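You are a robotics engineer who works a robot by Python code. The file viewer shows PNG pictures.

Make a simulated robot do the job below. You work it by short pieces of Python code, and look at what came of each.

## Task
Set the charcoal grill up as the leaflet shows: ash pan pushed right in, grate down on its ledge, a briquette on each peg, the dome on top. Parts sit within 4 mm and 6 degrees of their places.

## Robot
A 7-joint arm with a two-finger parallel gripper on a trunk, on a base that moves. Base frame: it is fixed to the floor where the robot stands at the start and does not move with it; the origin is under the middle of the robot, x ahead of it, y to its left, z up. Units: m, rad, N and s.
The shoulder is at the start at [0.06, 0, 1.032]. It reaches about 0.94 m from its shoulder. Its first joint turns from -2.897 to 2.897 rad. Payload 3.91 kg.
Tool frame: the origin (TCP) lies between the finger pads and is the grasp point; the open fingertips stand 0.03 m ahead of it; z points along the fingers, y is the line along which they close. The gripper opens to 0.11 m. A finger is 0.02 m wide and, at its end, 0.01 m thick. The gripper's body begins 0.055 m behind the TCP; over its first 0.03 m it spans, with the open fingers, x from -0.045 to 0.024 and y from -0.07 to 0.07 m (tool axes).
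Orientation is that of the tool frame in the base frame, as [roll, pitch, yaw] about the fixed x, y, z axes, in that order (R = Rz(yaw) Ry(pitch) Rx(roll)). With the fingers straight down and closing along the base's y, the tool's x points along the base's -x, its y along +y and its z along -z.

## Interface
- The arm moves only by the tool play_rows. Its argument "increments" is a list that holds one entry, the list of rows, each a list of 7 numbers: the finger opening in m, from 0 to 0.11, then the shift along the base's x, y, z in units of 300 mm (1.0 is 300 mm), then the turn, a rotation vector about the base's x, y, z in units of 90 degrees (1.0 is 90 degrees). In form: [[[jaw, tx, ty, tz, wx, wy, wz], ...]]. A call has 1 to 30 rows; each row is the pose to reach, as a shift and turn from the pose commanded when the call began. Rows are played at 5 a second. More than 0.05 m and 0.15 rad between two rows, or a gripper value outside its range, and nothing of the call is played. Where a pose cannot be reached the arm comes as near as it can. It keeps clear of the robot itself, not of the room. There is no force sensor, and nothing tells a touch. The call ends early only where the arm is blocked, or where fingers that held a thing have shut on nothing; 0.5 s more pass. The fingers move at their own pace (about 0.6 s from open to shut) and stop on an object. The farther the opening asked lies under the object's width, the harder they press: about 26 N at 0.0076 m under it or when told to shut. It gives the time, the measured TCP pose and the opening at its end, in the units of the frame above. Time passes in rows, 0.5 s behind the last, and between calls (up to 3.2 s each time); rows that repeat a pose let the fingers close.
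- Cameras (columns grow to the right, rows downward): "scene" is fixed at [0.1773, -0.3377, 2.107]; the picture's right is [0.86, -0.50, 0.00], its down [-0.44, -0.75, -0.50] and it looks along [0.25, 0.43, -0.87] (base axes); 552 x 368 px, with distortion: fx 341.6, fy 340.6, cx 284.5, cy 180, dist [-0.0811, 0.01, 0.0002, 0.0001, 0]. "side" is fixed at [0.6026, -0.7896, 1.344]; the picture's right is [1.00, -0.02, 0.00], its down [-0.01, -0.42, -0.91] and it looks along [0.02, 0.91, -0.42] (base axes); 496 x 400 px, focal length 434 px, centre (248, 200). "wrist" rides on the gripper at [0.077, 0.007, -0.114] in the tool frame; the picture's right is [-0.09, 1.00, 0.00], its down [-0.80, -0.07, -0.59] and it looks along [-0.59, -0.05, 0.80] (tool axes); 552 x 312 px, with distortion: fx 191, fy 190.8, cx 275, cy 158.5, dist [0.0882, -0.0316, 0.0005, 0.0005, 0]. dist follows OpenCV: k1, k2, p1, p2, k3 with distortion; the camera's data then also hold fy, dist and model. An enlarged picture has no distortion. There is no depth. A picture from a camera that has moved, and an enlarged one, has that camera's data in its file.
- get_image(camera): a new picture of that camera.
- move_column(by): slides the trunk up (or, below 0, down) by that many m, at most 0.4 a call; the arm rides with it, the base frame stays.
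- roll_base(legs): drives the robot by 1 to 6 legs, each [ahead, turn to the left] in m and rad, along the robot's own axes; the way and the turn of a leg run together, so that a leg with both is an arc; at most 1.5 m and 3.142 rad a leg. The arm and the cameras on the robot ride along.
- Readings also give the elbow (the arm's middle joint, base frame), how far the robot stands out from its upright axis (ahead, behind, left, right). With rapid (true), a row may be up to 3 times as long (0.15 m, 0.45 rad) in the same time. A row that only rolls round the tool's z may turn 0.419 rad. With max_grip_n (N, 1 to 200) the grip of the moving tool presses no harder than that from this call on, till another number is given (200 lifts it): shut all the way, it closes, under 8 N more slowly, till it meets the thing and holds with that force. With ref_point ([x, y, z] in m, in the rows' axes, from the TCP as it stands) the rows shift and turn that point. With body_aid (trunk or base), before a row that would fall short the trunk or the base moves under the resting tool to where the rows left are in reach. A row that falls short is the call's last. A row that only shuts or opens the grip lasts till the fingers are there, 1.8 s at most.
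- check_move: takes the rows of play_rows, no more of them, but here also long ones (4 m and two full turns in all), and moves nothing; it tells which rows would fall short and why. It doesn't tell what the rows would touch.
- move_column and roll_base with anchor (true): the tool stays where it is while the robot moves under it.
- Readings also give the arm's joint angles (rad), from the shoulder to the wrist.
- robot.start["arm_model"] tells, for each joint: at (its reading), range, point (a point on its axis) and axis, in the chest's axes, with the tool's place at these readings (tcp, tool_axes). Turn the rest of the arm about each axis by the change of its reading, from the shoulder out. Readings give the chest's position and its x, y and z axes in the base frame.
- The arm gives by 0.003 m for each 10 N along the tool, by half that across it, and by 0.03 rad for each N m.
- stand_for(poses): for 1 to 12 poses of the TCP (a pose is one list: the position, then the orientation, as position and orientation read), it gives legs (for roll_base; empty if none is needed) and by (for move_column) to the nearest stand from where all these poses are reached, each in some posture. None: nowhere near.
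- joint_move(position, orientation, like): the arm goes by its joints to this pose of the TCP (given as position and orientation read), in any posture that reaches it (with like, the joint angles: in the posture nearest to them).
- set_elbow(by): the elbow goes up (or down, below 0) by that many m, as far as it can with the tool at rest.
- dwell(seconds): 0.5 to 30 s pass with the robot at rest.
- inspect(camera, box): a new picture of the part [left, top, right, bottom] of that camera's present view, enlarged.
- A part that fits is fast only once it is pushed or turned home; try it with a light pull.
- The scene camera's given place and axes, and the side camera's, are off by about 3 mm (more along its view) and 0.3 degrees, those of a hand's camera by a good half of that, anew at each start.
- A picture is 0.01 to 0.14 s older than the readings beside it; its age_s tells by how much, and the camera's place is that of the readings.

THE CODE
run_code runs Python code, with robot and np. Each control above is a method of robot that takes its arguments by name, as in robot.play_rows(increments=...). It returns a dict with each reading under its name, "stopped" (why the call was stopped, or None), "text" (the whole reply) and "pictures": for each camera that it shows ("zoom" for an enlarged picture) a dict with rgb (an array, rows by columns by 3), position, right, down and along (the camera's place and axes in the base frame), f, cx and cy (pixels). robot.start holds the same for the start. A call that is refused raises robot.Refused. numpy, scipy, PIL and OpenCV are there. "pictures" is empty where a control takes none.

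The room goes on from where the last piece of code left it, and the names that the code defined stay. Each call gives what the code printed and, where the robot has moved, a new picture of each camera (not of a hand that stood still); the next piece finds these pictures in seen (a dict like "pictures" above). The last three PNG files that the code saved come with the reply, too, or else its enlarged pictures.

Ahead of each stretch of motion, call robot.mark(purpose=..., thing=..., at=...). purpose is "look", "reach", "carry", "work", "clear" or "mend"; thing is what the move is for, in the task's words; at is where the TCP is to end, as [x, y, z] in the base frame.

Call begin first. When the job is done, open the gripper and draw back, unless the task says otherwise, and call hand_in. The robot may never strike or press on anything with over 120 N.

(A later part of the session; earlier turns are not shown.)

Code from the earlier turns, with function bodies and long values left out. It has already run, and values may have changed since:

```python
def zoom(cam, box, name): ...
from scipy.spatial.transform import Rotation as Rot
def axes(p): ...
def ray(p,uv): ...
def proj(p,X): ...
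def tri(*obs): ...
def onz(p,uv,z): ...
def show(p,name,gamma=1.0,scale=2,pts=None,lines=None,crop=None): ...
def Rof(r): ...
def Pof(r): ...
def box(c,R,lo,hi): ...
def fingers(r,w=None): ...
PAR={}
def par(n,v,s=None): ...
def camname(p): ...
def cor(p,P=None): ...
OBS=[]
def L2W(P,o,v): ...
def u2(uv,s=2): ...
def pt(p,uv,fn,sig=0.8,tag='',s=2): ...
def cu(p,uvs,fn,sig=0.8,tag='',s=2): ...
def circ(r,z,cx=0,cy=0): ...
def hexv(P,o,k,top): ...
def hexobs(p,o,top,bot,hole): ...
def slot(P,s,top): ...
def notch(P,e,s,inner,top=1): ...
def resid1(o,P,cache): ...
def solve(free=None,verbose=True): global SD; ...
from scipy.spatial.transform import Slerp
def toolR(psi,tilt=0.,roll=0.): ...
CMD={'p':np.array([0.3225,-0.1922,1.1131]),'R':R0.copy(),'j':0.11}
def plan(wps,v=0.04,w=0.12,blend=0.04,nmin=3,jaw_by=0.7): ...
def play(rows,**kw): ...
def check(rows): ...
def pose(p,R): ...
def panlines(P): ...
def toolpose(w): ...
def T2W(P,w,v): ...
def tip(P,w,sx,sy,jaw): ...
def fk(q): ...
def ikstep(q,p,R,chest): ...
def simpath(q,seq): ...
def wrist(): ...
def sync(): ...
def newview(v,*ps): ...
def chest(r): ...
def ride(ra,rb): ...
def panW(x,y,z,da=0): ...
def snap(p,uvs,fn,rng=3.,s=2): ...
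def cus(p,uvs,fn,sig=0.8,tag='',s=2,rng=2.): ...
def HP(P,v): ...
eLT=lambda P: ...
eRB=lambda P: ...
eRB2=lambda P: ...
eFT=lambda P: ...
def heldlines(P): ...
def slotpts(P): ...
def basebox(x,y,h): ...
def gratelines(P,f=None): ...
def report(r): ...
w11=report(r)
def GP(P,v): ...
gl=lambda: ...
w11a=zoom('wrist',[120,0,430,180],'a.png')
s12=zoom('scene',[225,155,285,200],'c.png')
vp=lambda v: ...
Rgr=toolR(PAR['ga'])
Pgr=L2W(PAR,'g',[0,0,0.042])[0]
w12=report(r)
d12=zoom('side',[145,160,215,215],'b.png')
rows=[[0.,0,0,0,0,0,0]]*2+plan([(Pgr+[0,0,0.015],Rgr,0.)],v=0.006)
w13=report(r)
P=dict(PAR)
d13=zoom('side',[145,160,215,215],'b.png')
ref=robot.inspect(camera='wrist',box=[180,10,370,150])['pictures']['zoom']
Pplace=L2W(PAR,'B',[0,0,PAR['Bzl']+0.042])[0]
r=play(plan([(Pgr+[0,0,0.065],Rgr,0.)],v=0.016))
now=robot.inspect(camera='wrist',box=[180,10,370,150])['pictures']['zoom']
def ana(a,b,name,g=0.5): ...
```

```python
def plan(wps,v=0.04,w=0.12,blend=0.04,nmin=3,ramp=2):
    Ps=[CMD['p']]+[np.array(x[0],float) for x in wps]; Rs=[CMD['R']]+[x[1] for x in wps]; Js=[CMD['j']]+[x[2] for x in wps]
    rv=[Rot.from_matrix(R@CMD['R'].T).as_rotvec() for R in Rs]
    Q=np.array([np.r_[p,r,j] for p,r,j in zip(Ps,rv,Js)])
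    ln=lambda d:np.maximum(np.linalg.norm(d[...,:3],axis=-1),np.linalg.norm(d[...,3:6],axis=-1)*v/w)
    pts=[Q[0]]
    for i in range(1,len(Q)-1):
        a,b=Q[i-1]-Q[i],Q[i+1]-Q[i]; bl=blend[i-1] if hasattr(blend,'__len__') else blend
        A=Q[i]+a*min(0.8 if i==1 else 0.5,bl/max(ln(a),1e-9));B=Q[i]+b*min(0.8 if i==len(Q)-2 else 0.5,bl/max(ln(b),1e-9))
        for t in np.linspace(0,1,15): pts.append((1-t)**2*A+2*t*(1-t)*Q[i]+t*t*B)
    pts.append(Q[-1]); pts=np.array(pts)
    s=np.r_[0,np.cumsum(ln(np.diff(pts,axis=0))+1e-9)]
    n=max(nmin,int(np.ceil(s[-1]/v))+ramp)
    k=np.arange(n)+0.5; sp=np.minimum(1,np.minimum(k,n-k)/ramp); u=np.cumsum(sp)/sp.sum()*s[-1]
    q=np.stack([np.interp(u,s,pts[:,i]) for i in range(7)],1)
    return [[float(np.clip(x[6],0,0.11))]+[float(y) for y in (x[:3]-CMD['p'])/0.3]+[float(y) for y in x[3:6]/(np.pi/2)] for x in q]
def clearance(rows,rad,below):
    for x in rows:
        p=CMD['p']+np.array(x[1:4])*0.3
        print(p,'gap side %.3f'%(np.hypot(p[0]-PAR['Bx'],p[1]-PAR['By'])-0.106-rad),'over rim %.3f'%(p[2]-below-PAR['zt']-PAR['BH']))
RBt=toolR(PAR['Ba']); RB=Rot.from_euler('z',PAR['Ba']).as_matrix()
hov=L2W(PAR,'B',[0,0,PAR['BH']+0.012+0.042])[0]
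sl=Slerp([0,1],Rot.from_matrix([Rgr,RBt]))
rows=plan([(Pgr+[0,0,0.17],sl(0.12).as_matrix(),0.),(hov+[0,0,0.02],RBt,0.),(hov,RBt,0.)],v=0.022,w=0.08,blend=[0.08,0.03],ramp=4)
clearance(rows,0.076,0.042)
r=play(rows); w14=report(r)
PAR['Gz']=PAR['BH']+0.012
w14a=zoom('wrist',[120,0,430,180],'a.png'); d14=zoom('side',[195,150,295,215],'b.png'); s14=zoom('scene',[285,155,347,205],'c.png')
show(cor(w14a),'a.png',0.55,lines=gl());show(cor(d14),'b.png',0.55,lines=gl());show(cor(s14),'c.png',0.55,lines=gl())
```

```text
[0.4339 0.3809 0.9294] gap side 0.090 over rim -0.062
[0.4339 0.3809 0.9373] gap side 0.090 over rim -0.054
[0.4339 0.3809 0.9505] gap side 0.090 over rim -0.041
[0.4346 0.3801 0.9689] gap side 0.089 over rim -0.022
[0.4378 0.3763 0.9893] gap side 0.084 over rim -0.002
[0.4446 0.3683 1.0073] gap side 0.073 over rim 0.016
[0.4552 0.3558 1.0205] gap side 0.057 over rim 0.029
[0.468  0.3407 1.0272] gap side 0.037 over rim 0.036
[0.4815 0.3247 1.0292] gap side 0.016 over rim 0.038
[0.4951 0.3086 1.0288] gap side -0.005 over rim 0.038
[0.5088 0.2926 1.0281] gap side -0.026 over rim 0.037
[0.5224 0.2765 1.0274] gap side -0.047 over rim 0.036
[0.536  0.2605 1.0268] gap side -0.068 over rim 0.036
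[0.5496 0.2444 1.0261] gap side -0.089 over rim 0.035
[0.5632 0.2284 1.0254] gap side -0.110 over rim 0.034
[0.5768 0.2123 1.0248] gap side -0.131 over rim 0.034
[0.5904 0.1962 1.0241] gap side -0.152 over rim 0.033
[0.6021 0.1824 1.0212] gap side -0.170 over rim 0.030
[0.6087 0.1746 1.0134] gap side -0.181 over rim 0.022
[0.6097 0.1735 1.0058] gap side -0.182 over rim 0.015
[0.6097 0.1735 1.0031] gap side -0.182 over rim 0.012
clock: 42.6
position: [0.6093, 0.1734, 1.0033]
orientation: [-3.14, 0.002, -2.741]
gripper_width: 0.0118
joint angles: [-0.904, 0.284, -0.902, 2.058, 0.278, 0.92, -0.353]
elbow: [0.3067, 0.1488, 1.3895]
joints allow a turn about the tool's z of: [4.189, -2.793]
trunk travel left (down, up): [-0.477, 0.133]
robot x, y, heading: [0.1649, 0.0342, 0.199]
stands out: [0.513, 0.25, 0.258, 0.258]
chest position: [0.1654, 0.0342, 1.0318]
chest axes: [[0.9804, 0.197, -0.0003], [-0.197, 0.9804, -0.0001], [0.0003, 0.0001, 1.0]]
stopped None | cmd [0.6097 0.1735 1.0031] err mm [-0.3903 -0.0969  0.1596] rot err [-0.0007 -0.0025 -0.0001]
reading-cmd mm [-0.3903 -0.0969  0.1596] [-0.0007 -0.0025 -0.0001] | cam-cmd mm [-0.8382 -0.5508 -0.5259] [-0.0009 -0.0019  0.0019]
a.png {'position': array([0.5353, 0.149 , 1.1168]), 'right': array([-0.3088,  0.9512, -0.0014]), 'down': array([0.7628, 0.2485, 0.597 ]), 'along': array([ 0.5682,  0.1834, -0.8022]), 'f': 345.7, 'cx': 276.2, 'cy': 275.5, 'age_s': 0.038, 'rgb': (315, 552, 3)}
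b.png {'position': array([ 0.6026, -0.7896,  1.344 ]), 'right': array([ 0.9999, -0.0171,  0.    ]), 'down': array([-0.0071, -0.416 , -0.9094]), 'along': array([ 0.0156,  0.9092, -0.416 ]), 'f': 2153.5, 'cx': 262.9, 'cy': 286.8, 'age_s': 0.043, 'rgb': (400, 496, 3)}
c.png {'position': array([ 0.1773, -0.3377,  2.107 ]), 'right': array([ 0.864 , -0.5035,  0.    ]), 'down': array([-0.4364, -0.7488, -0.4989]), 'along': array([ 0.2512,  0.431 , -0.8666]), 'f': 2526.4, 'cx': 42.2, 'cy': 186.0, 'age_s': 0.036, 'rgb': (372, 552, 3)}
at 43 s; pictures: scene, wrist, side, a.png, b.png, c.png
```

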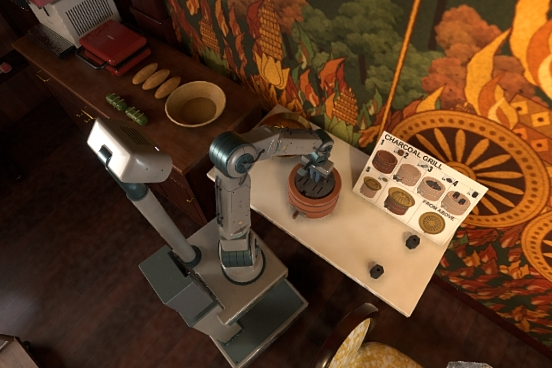

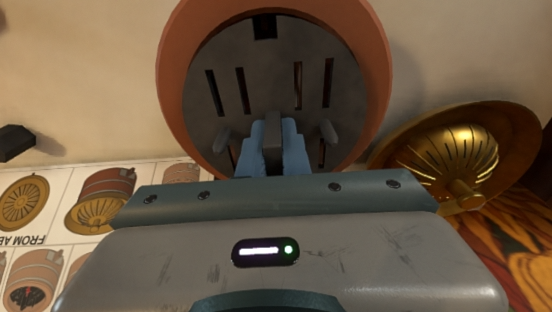

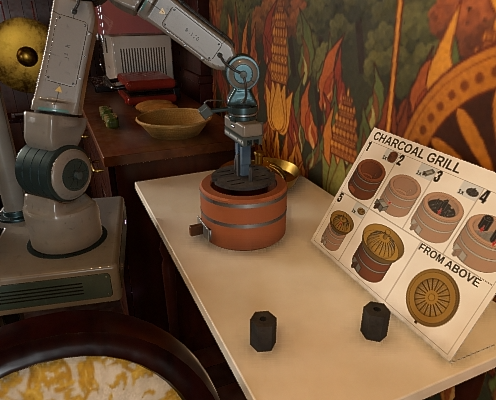

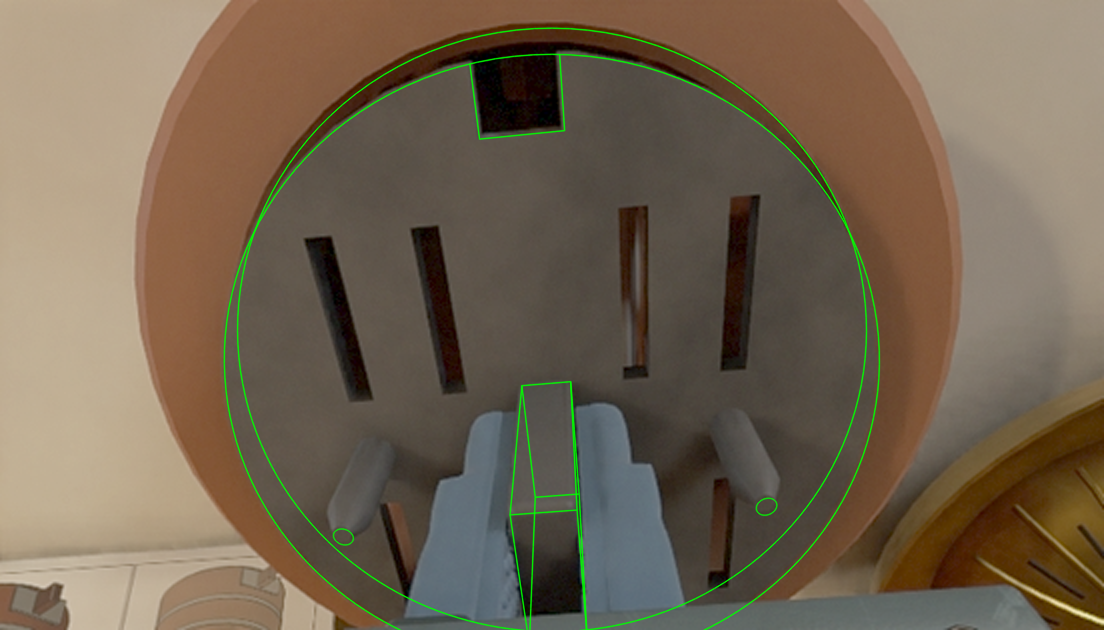

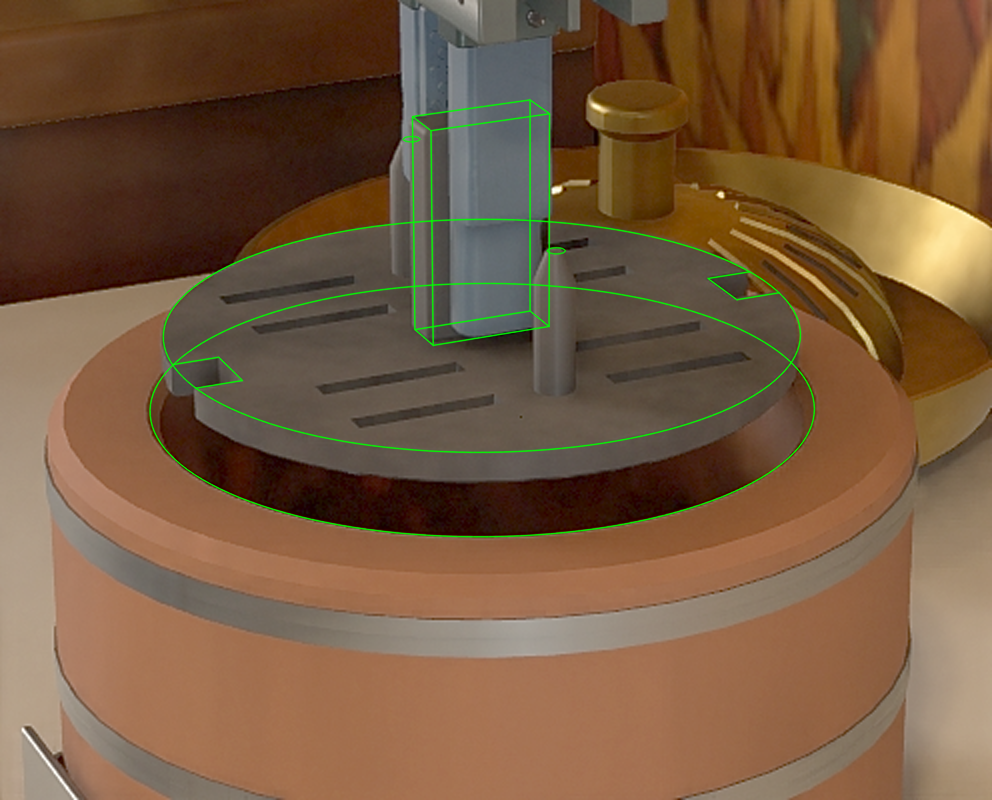

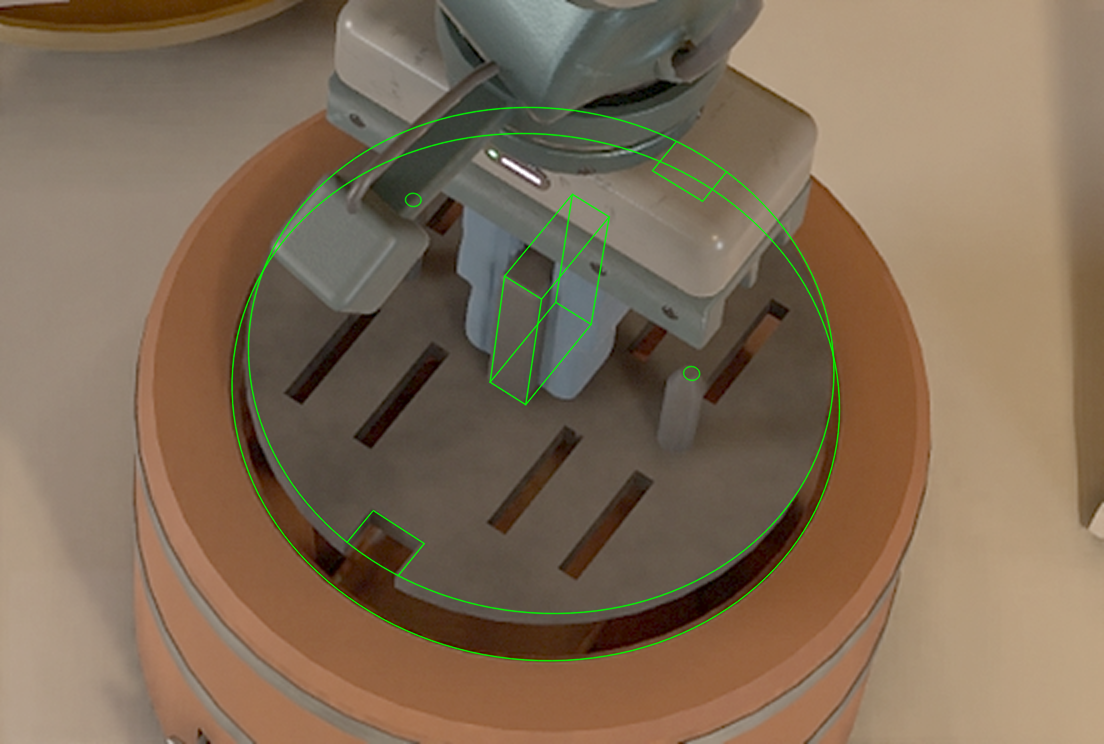

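```python
r=play(plan([(Pplace+[0.0002,0,-0.0012],RBt,0.)],v=0.011,ramp=3)); w15=report(r)
PAR['Gz']=PAR['Bzl']
w15a=zoom('wrist',[120,0,430,180],'a.png'); d15=zoom('side',[195,150,295,215],'b.png'); s15=zoom('scene',[285,155,347,205],'c.png')
cmdr=lambda:{'position':CMD['p'],'orientation':pose(CMD['p'],CMD['R'])[3:]}
show(cor(w15a),'a.png',0.5,lines=gl());show(cor(d15),'b.png',0.55,lines=gl()+fingers(cmdr(),0.012));show(cor(s15),'c.png',0.5,lines=gl())
```

```text
clock: 45.2
position: [0.6099, 0.174, 0.917]
orientation: [-3.141, 0.002, -2.741]
gripper_width: 0.0118
joint angles: [-0.771, 0.452, -0.777, 2.145, 0.482, 0.723, -0.529]
elbow: [0.3525, 0.19, 1.3634]
joints allow a turn about the tool's z of: [4.189, -4.014]
trunk travel left (down, up): [-0.477, 0.133]
robot x, y, heading: [0.1649, 0.0342, 0.199]
stands out: [0.52, 0.25, 0.258, 0.258]
chest position: [0.1647, 0.0351, 1.0308]
chest axes: [[0.9804, 0.197, 0.0003], [-0.197, 0.9804, -0.0002], [-0.0004, 0.0001, 1.0]]
stopped None | cmd [0.6099 0.1735 0.9148] err mm [0.0097 0.5031 2.1943] rot err [ 0.0002 -0.0021 -0.0001]
reading-cmd mm [0.0097 0.5031 2.1943] [ 0.0002 -0.0021 -0.0001] | cam-cmd mm [-0.7779  0.2374  2.6164] [-0.0003 -0.0004  0.0007]
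a.png {'position': array([0.5357, 0.1498, 1.0317]), 'right': array([-0.3077,  0.9515, -0.0003]), 'down': array([0.764 , 0.2472, 0.5961]), 'along': array([ 0.5672,  0.1832, -0.8029]), 'f': 345.7, 'cx': 276.2, 'cy': 275.5, 'age_s': 0.031, 'rgb': (315, 552, 3)}
b.png {'position': array([ 0.6026, -0.7896,  1.344 ]), 'right': array([ 0.9999, -0.0171,  0.    ]), 'down': array([-0.0071, -0.416 , -0.9094]), 'along': array([ 0.0156,  0.9092, -0.416 ]), 'f': 2153.5, 'cx': 262.9, 'cy': 286.8, 'age_s': 0.036, 'rgb': (400, 496, 3)}
c.png {'position': array([ 0.1773, -0.3377,  2.107 ]), 'right': array([ 0.864 , -0.5035,  0.    ]), 'down': array([-0.4364, -0.7488, -0.4989]), 'along': array([ 0.2512,  0.431 , -0.8666]), 'f': 2526.4, 'cx': 42.2, 'cy': 186.0, 'age_s': 0.029, 'rgb': (372, 552, 3)}
at 45 s; pictures: scene, wrist, side, a.png, b.png, c.png
```

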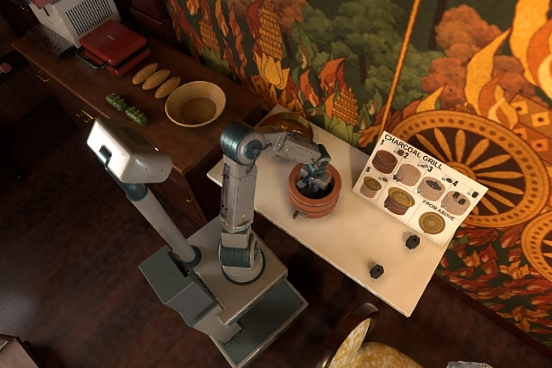

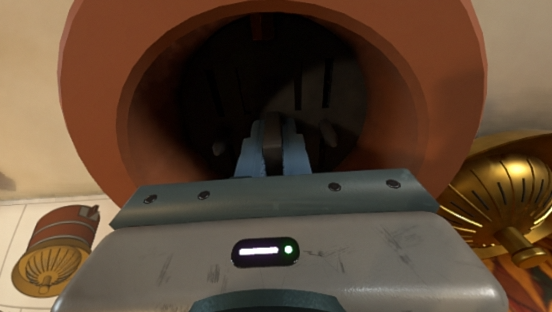

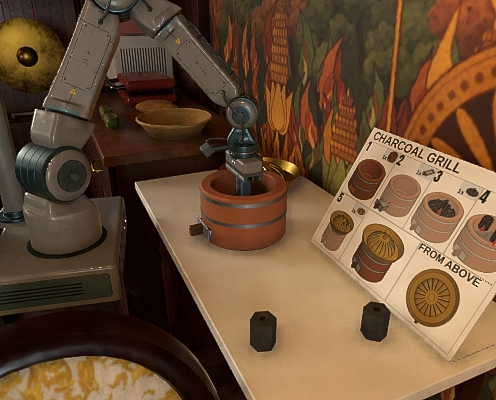

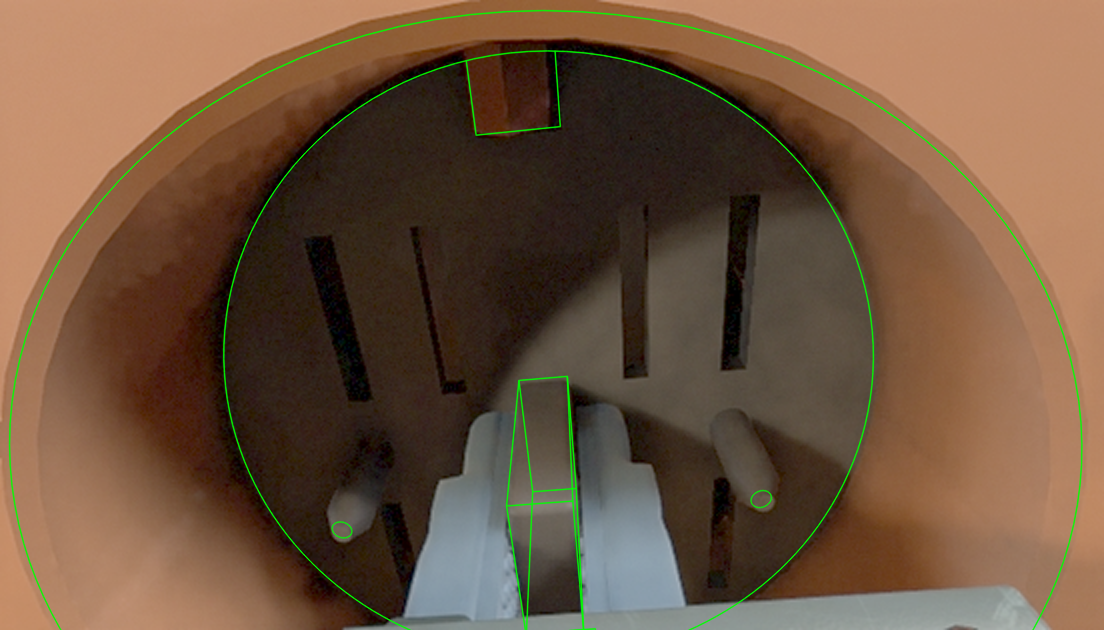

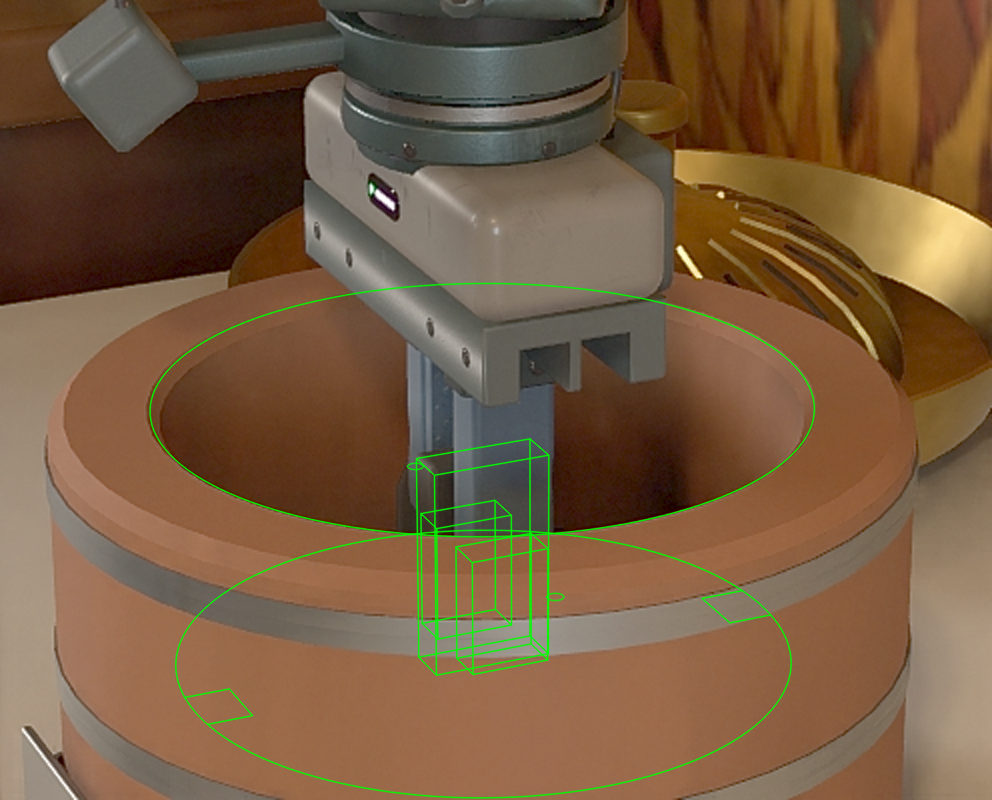

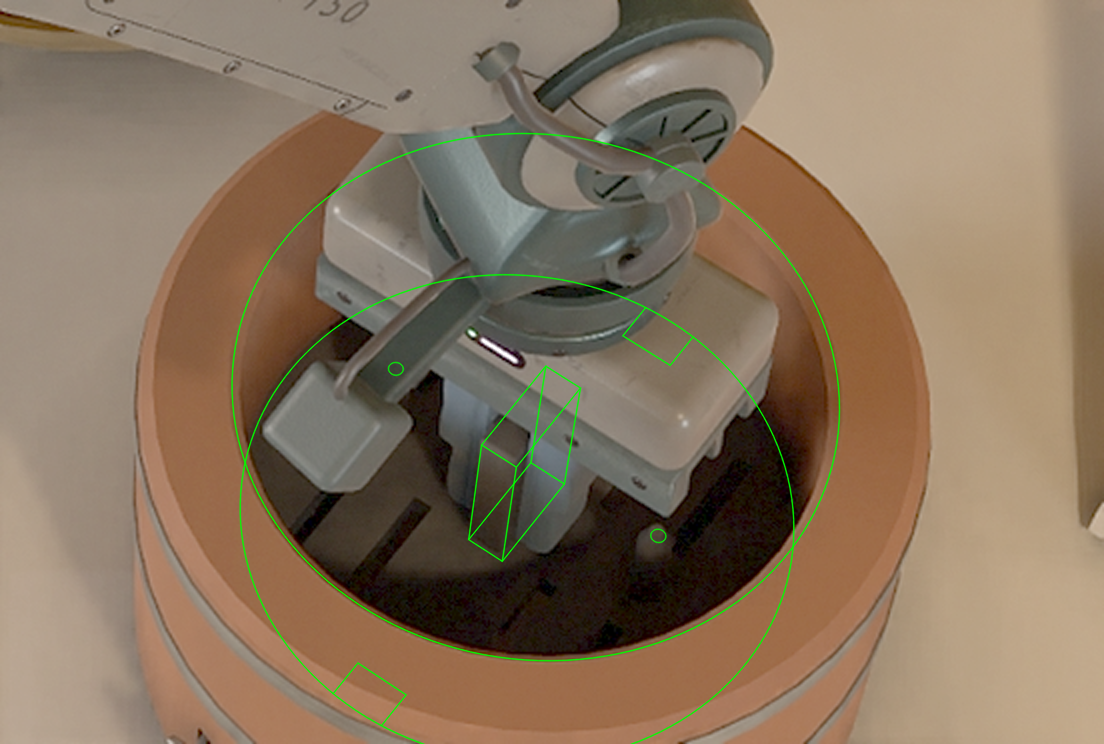

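```python
up=CMD['p']+[0,0,0.085]
robot.mark(purpose='clear',thing='grate',at=[float(x) for x in up])
CMD['j']=0.03
r=play([[0.03,0,0,0,0,0,0]]+plan([(up,RBt,0.03)],v=0.03)); w16=report(r)
PAR['Gz']=0.0555
w16a=zoom('wrist',[180,5,370,150],'a.png'); s16=zoom('scene',[292,165,340,203],'c.png')
show(w16a,'a.png',0.42);show(cor(w16a),'b.png',0.42,lines=gl());show(cor(s16),'c.png',0.42,lines=gl())
```

```text
clock: 47.0
position: [0.6105, 0.1737, 0.9987]
orientation: [-3.141, 0.002, -2.741]
gripper_width: 0.0298
joint angles: [-0.908, 0.298, -0.913, 2.061, 0.3, 0.915, -0.372]
elbow: [0.3074, 0.1557, 1.3882]
joints allow a turn about the tool's z of: [4.189, -2.793]
trunk travel left (down, up): [-0.477, 0.133]
robot x, y, heading: [0.1649, 0.0342, 0.199]
stands out: [0.514, 0.25, 0.258, 0.258]
chest position: [0.1651, 0.0351, 1.0309]
chest axes: [[0.9804, 0.197, 0.0], [-0.197, 0.9804, -0.0001], [0.0, 0.0001, 1.0]]
stopped None | cmd [0.6099 0.1735 0.9998] err mm [ 0.6097  0.2031 -1.1057] rot err [ 0.0002 -0.0021 -0.0001]
reading-cmd mm [ 0.6097  0.2031 -1.1057] [ 0.0002 -0.0021 -0.0001] | cam-cmd mm [-0.0254 -0.0154 -1.4262] [0.0023 0.001  0.0001]
a.png {'position': array([0.5366, 0.1493, 1.1127]), 'right': array([-0.3071,  0.9517,  0.0026]), 'down': array([0.7649, 0.2452, 0.5956]), 'along': array([ 0.5662,  0.1849, -0.8033]), 'f': 431.1, 'cx': 276.1, 'cy': 333.3, 'age_s': 0.026, 'rgb': (315, 552, 3)}
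c.png {'position': array([ 0.1773, -0.3377,  2.107 ]), 'right': array([ 0.864 , -0.5035,  0.    ]), 'down': array([-0.4364, -0.7488, -0.4989]), 'along': array([ 0.2512,  0.431 , -0.8666]), 'f': 3328.6, 'cx': -31.6, 'cy': 147.2, 'age_s': 0.024, 'rgb': (372, 552, 3)}
at 47 s; pictures: scene, wrist, side, a.png, b.png, c.png
```

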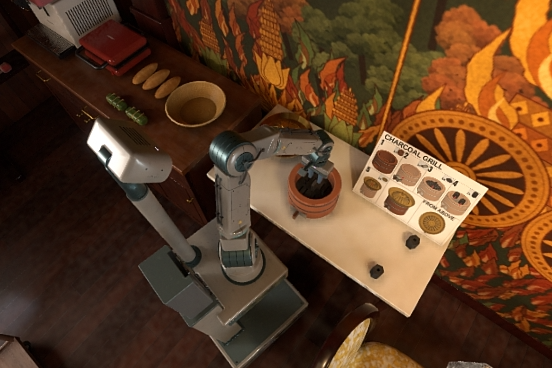

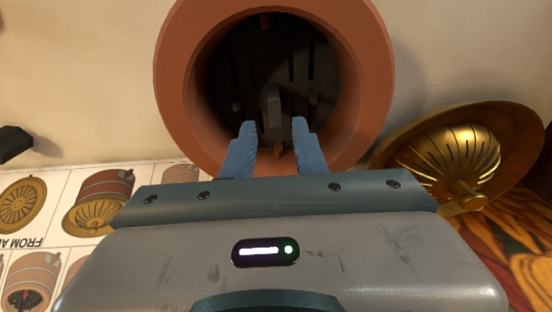

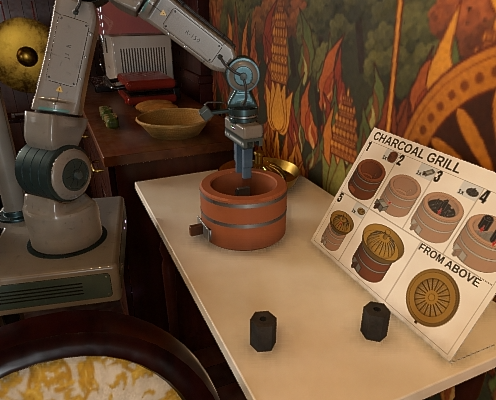

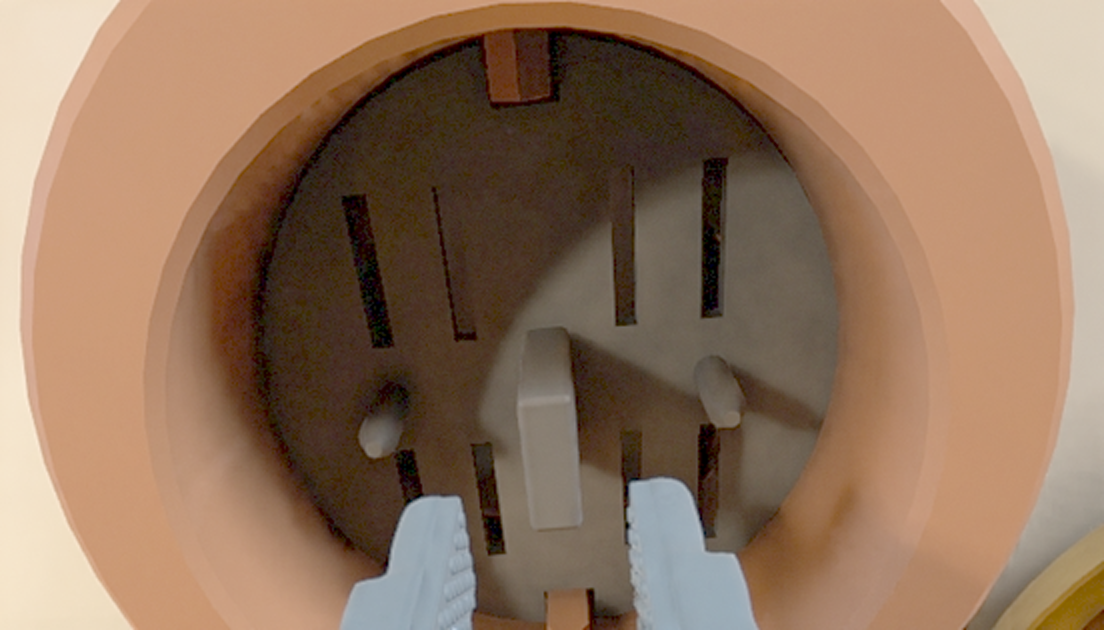

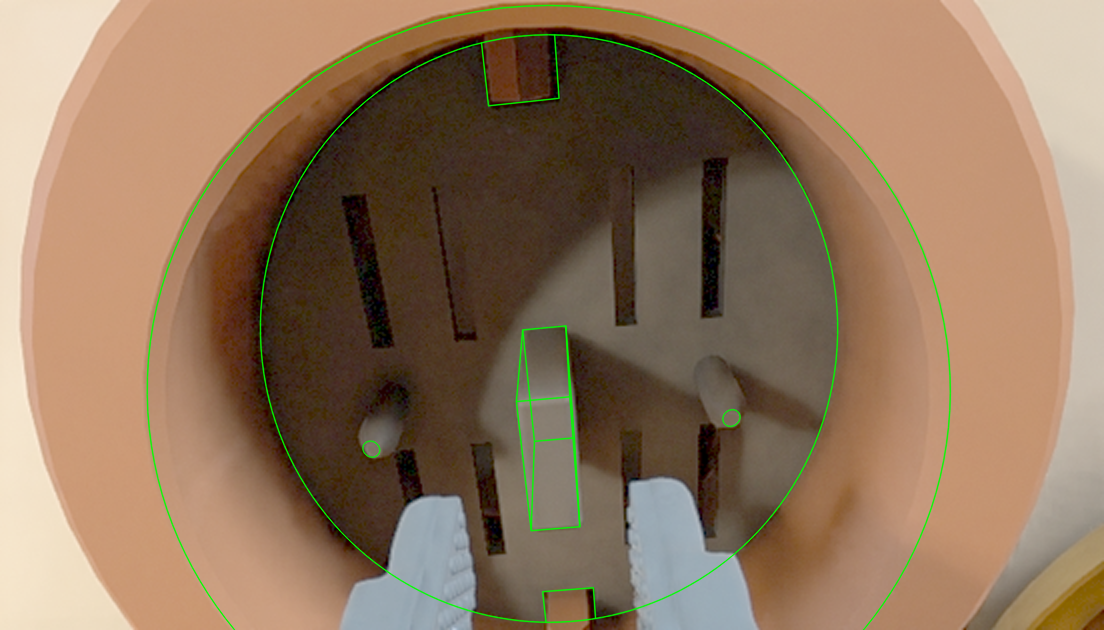

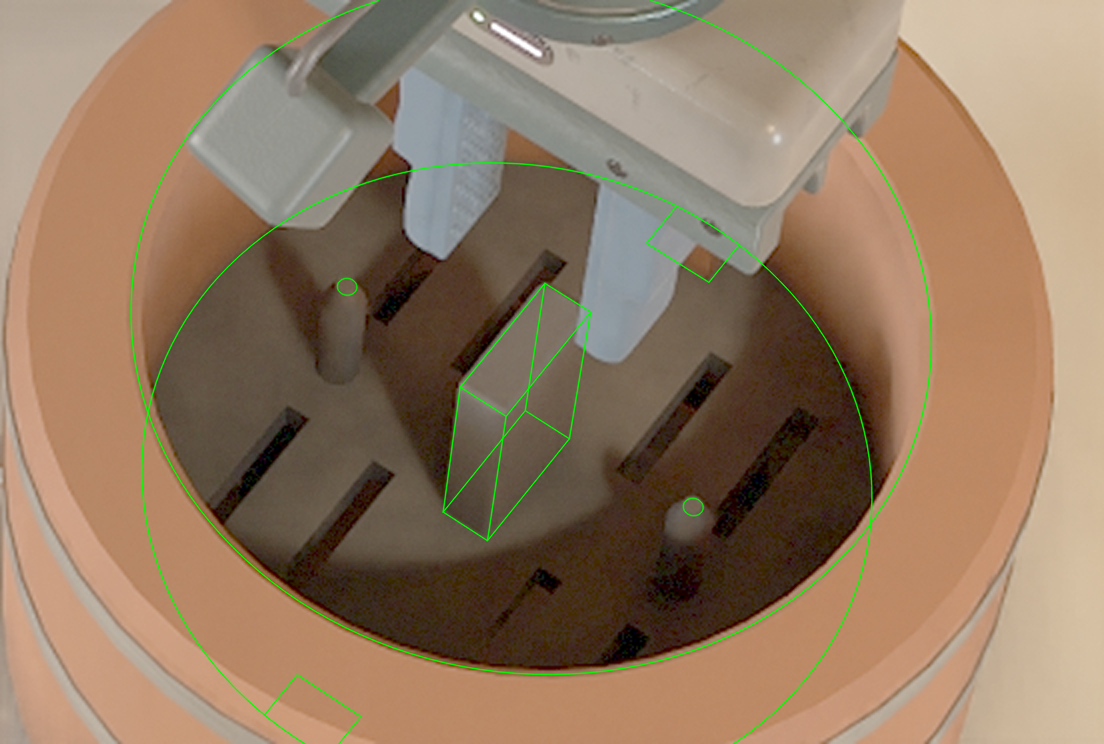

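```python
w16b=zoom('wrist',[360,92,552,215],'c.png')
Rb=toolR(PAR['b1a']); Pb=L2W(PAR,'b1',[0,0,0.050])[0]
robot.mark(purpose='reach',thing='briquette',at=[float(x) for x in Pb])
rows=plan([(np.r_[Pb[:2],CMD['p'][2]+0.005],Rb,0.06),(Pb,Rb,0.06)],v=0.04,blend=0.085,ramp=3)
rows+= [[0.0]+rows[-1][1:]]
r=play(rows); w17=report(r)
def hexlines(c,R):
    k=np.arange(7)*np.pi/3; h=np.stack([PAR['bR']*np.cos(k),PAR['bR']*np.sin(k),0*k],1); t=h+[0,0,PAR['bH']]
    return [l@R.T+c for l in [h,t,circ(0.006,PAR['bH'])]+[np.array([h[i],t[i]]) for i in range(6)]]
Rz=lambda a:Rot.from_euler('z',a).as_matrix()
w17a=zoom('wrist',[205,85,345,180],'a.png'); d17=zoom('side',[232,293,294,357],'b.png')
hl=hexlines(L2W(PAR,'b1',[0,0,0])[0],Rz(PAR['b1a']))
show(cor(w17a),'a.png',0.5,lines=hl);show(cor(d17),'b.png',0.5,lines=hl);show(w16b,'c.png',0.5)
```

```text
c.png {'position': array([0.5366, 0.1493, 1.1127]), 'right': array([-0.3071,  0.9517,  0.0026]), 'down': array([0.7649, 0.2452, 0.5956]), 'along': array([ 0.5662,  0.1849, -0.8033]), 'f': 499.4, 'cx': -177.0, 'cy': 169.9, 'age_s': 0.026, 'rgb': (315, 552, 3)}
clock: 51.5
position: [0.6379, -0.224, 0.868]
orientation: [-3.139, -0.004, -3.051]
gripper_width: 0.0384
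joint angles: [0.211, 0.752, -0.764, 1.857, 0.696, 0.824, -1.23]
elbow: [0.5029, 0.0168, 1.2883]
joints allow a turn about the tool's z of: [4.538, -3.142]
trunk travel left (down, up): [-0.477, 0.133]
robot x, y, heading: [0.1649, 0.0342, 0.199]
stands out: [0.462, 0.25, 0.258, 0.406]
chest position: [0.1651, 0.035, 1.0306]
chest axes: [[0.9804, 0.197, 0.0], [-0.197, 0.9804, 0.0], [0.0, 0.0, 1.0]]
stopped None | cmd [ 0.638  -0.2255  0.8698] err mm [-0.0634  1.4673 -1.7884] rot err [-0.0029  0.0037 -0.0029]
reading-cmd mm [-0.0634  1.4673 -1.7884] [-0.0029  0.0037 -0.0029] | cam-cmd mm [ 1.566   0.6427 -1.2262] [-0.0023  0.0031 -0.0035]
a.png {'position': array([ 0.5627, -0.2249,  0.9831]), 'right': array([-0.0014,  1.    , -0.0022]), 'down': array([0.805 , 0.0023, 0.5934]), 'along': array([ 0.5934, -0.0009, -0.805 ]), 'f': 637.5, 'cx': 275.9, 'cy': 242.6, 'age_s': 0.048, 'rgb': (315, 552, 3)}
b.png {'position': array([ 0.6026, -0.7896,  1.344 ]), 'right': array([ 0.9999, -0.0171,  0.    ]), 'down': array([-0.0071, -0.416 , -0.9094]), 'along': array([ 0.0156,  0.9092, -0.416 ]), 'f': 2713.6, 'cx': 154.2, 'cy': -581.2, 'age_s': 0.02, 'rgb': (400, 496, 3)}
at 52 s; pictures: scene, wrist, side, a.png, b.png, c.png
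```

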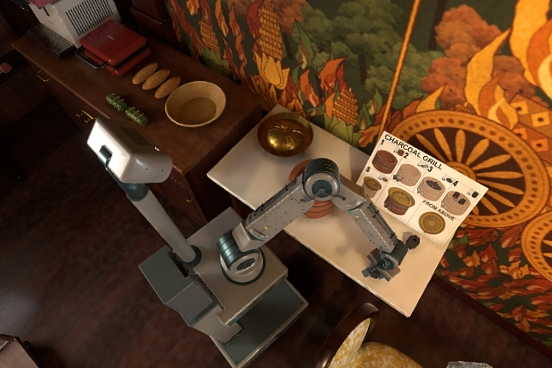

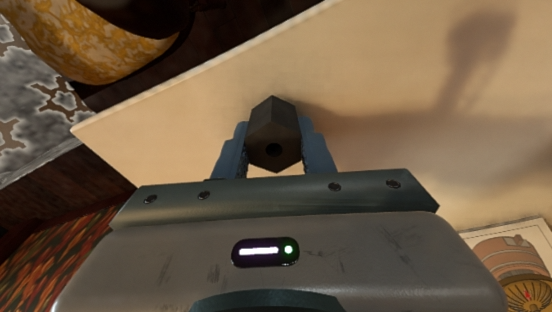

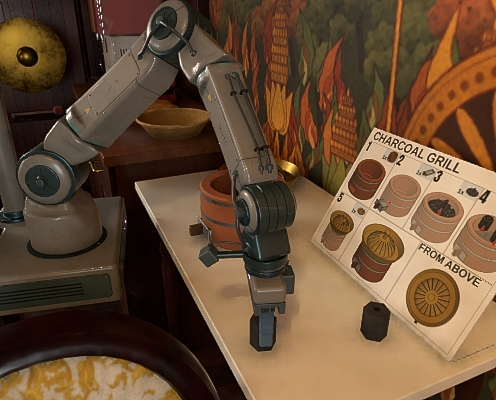

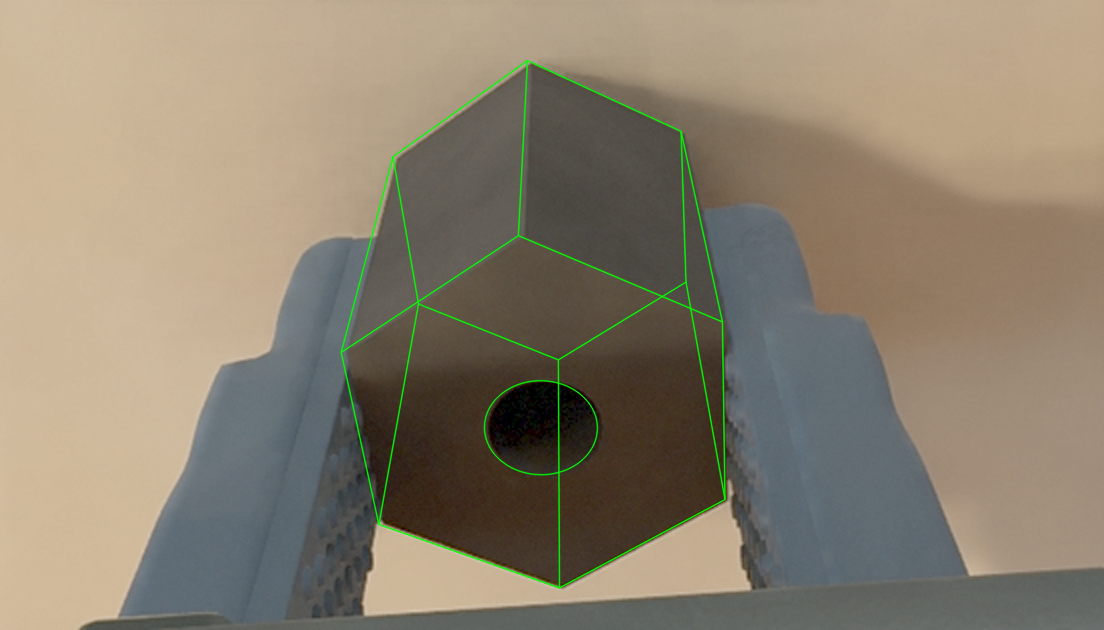

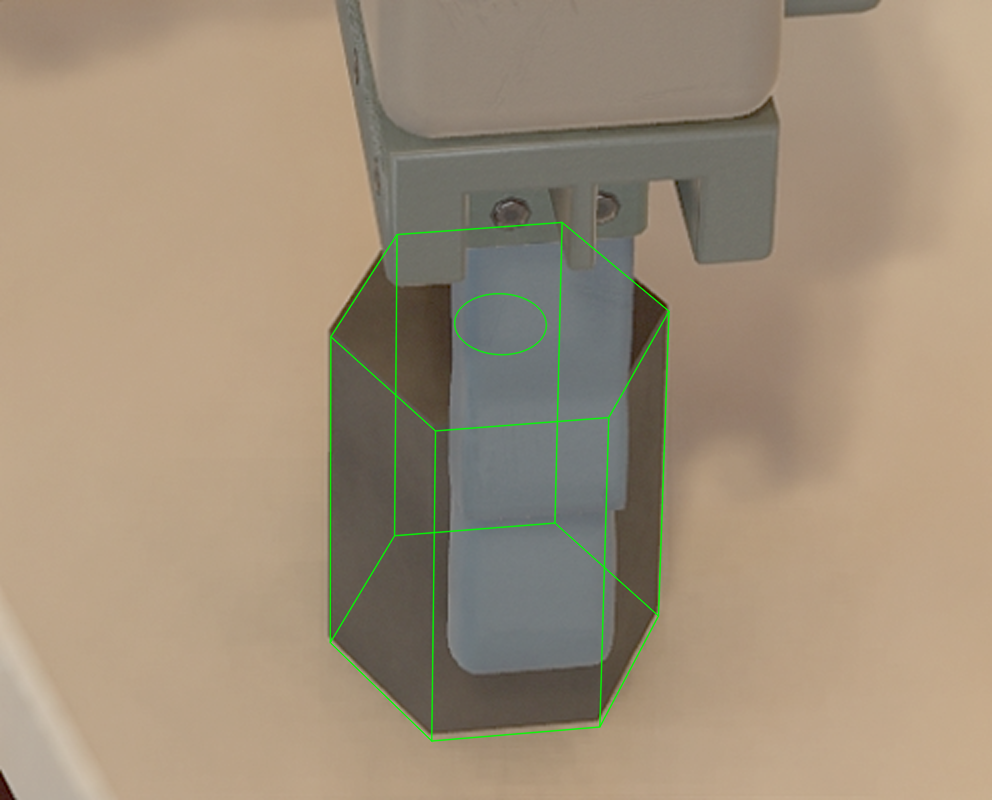

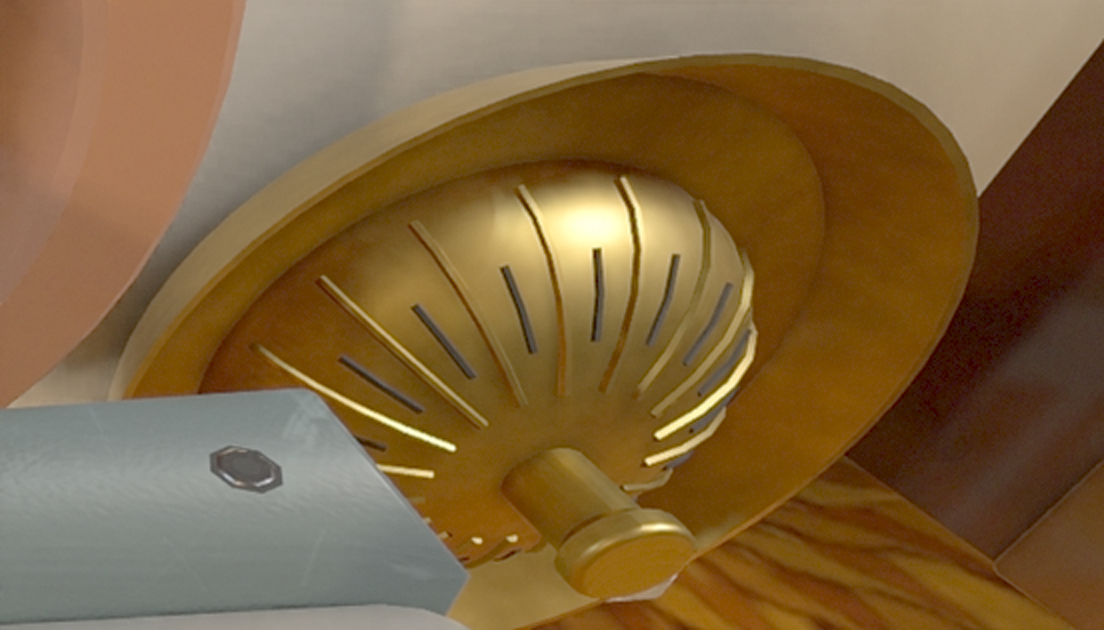

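```python
psiP=PAR['Ba']-np.radians(61.5); Rp=toolR(psiP)
off=np.array([0.0008,0,0.0487])   # briquette's bottom centre in the tool frame
peg=GP(PAR,[0,PAR['gp'],PAR['gt']])[0]
Pp=peg-Rp@off
robot.mark(purpose='carry',thing='briquette',at=[float(x) for x in Pp])
sl=Slerp([0,1],Rot.from_matrix([Rb,Rp])); zc=PAR['zt']+PAR['BH']+0.0487+0.04
rows=plan([(np.r_[Pb[:2],zc],sl(0.1).as_matrix(),0.),(np.r_[Pp[:2],zc],Rp,0.),(Pp+[0,0,0.05],Rp,0.)],v=0.028,w=0.09,blend=[0.13,0.035],ramp=4)
clearance(rows,0.0224,0.0487)
r=play(rows); w18=report(r)
hl=hexlines(peg+[0,0,0.05],Rz(psiP))
w18a=zoom('wrist',[130,0,420,180],'a.png'); d18=zoom('side',[205,155,285,210],'b.png'); s18=zoom('scene',[288,160,340,203],'c.png')
show(cor(w18a),'a.png',0.45,lines=gl()+hl[1:3]);show(cor(d18),'b.png',0.5,lines=gl()[3:]+hl);show(cor(s18),'c.png',0.45,lines=gl()[3:]+hl)
```

```text
[ 0.638  -0.2255  0.8732] gap side 0.272 over rim -0.125
[ 0.638  -0.2255  0.8835] gap side 0.272 over rim -0.114
[ 0.638  -0.2255  0.9006] gap side 0.272 over rim -0.097
[ 0.6379 -0.2249  0.9246] gap side 0.271 over rim -0.073
[ 0.6375 -0.2208  0.9516] gap side 0.267 over rim -0.046
[ 0.6366 -0.2121  0.9775] gap side 0.258 over rim -0.020
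[ 0.6351 -0.1974  1.0004] gap side 0.243 over rim 0.003
[ 0.633  -0.1768  1.0182] gap side 0.223 over rim 0.020
[ 0.6305 -0.1521  1.0297] gap side 0.198 over rim 0.032
[ 0.6278 -0.1256  1.0358] gap side 0.171 over rim 0.038
[ 0.6251 -0.0985  1.0378] gap side 0.144 over rim 0.040
[ 0.6223 -0.0712  1.0378] gap side 0.117 over rim 0.040
[ 0.6196 -0.0439  1.0378] gap side 0.089 over rim 0.040
[ 0.6168 -0.0167  1.0378] gap side 0.062 over rim 0.040
[0.614  0.0106 1.0378] gap side 0.035 over rim 0.040
[0.6113 0.0379 1.0378] gap side 0.007 over rim 0.040
[0.6085 0.0651 1.0378] gap side -0.020 over rim 0.040
[0.6058 0.0924 1.0378] gap side -0.047 over rim 0.040
[0.603  0.1196 1.0378] gap side -0.074 over rim 0.040
[0.6002 0.1469 1.0378] gap side -0.100 over rim 0.040
[0.5975 0.1742 1.0378] gap side -0.116 over rim 0.040
[0.5948 0.2003 1.032 ] gap side -0.098 over rim 0.034
[0.5936 0.2118 1.0118] gap side -0.087 over rim 0.014
[0.5936 0.2125 0.9947] gap side -0.086 over rim -0.003
[0.5936 0.2125 0.9844] gap side -0.086 over rim -0.013
[0.5936 0.2125 0.981 ] gap side -0.086 over rim -0.017
clock: 57.0
position: [0.5932, 0.2146, 0.981]
orientation: [-3.138, 0.0, 2.474]
gripper_width: 0.0384
joint angles: [-1.244, 0.536, -1.274, 2.082, 0.621, 0.988, 0.506]
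elbow: [0.287, 0.2425, 1.3538]
joints allow a turn about the tool's z of: [2.967, -4.014]
trunk travel left (down, up): [-0.477, 0.133]
robot x, y, heading: [0.1649, 0.0342, 0.199]
stands out: [0.514, 0.25, 0.258, 0.258]
chest position: [0.1651, 0.0352, 1.0311]
chest axes: [[0.9804, 0.197, -0.0001], [-0.197, 0.9804, -0.0001], [0.0001, 0.0002, 1.0]]
stopped None | cmd [0.5936 0.2125 0.981 ] err mm [-0.3782  2.0849  0.0347] rot err [-0.0028  0.0022  0.0051]
reading-cmd mm [-0.3782  2.0849  0.0347] [-0.0028  0.0022  0.0051] | cam-cmd mm [-0.5202  1.6376  0.0365] [-0.0009  0.0026  0.0042]
a.png {'position': array([0.5371, 0.2671, 1.0954]), 'right': array([ 0.6868,  0.7268, -0.0023]), 'down': array([ 0.5851, -0.5511,  0.5948]), 'along': array([ 0.431 , -0.4099, -0.8039]), 'f': 345.7, 'cx': 276.1, 'cy': 275.5, 'age_s': 0.034, 'rgb': (315, 552, 3)}
b.png {'position': array([ 0.6026, -0.7896,  1.344 ]), 'right': array([ 0.9999, -0.0171,  0.    ]), 'down': array([-0.0071, -0.416 , -0.9094]), 'along': array([ 0.0156,  0.9092, -0.416 ]), 'f': 2691.9, 'cx': 266.6, 'cy': 308.5, 'age_s': 0.039, 'rgb': (400, 496, 3)}
c.png {'position': array([ 0.1773, -0.3377,  2.107 ]), 'right': array([ 0.864 , -0.5035,  0.    ]), 'down': array([-0.4364, -0.7488, -0.4989]), 'along': array([ 0.2512,  0.431 , -0.8666]), 'f': 2944.9, 'cx': 21.1, 'cy': 173.1, 'age_s': 0.032, 'rgb': (372, 552, 3)}
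at 57 s; pictures: scene, wrist, side, a.png, b.png, c.png
```

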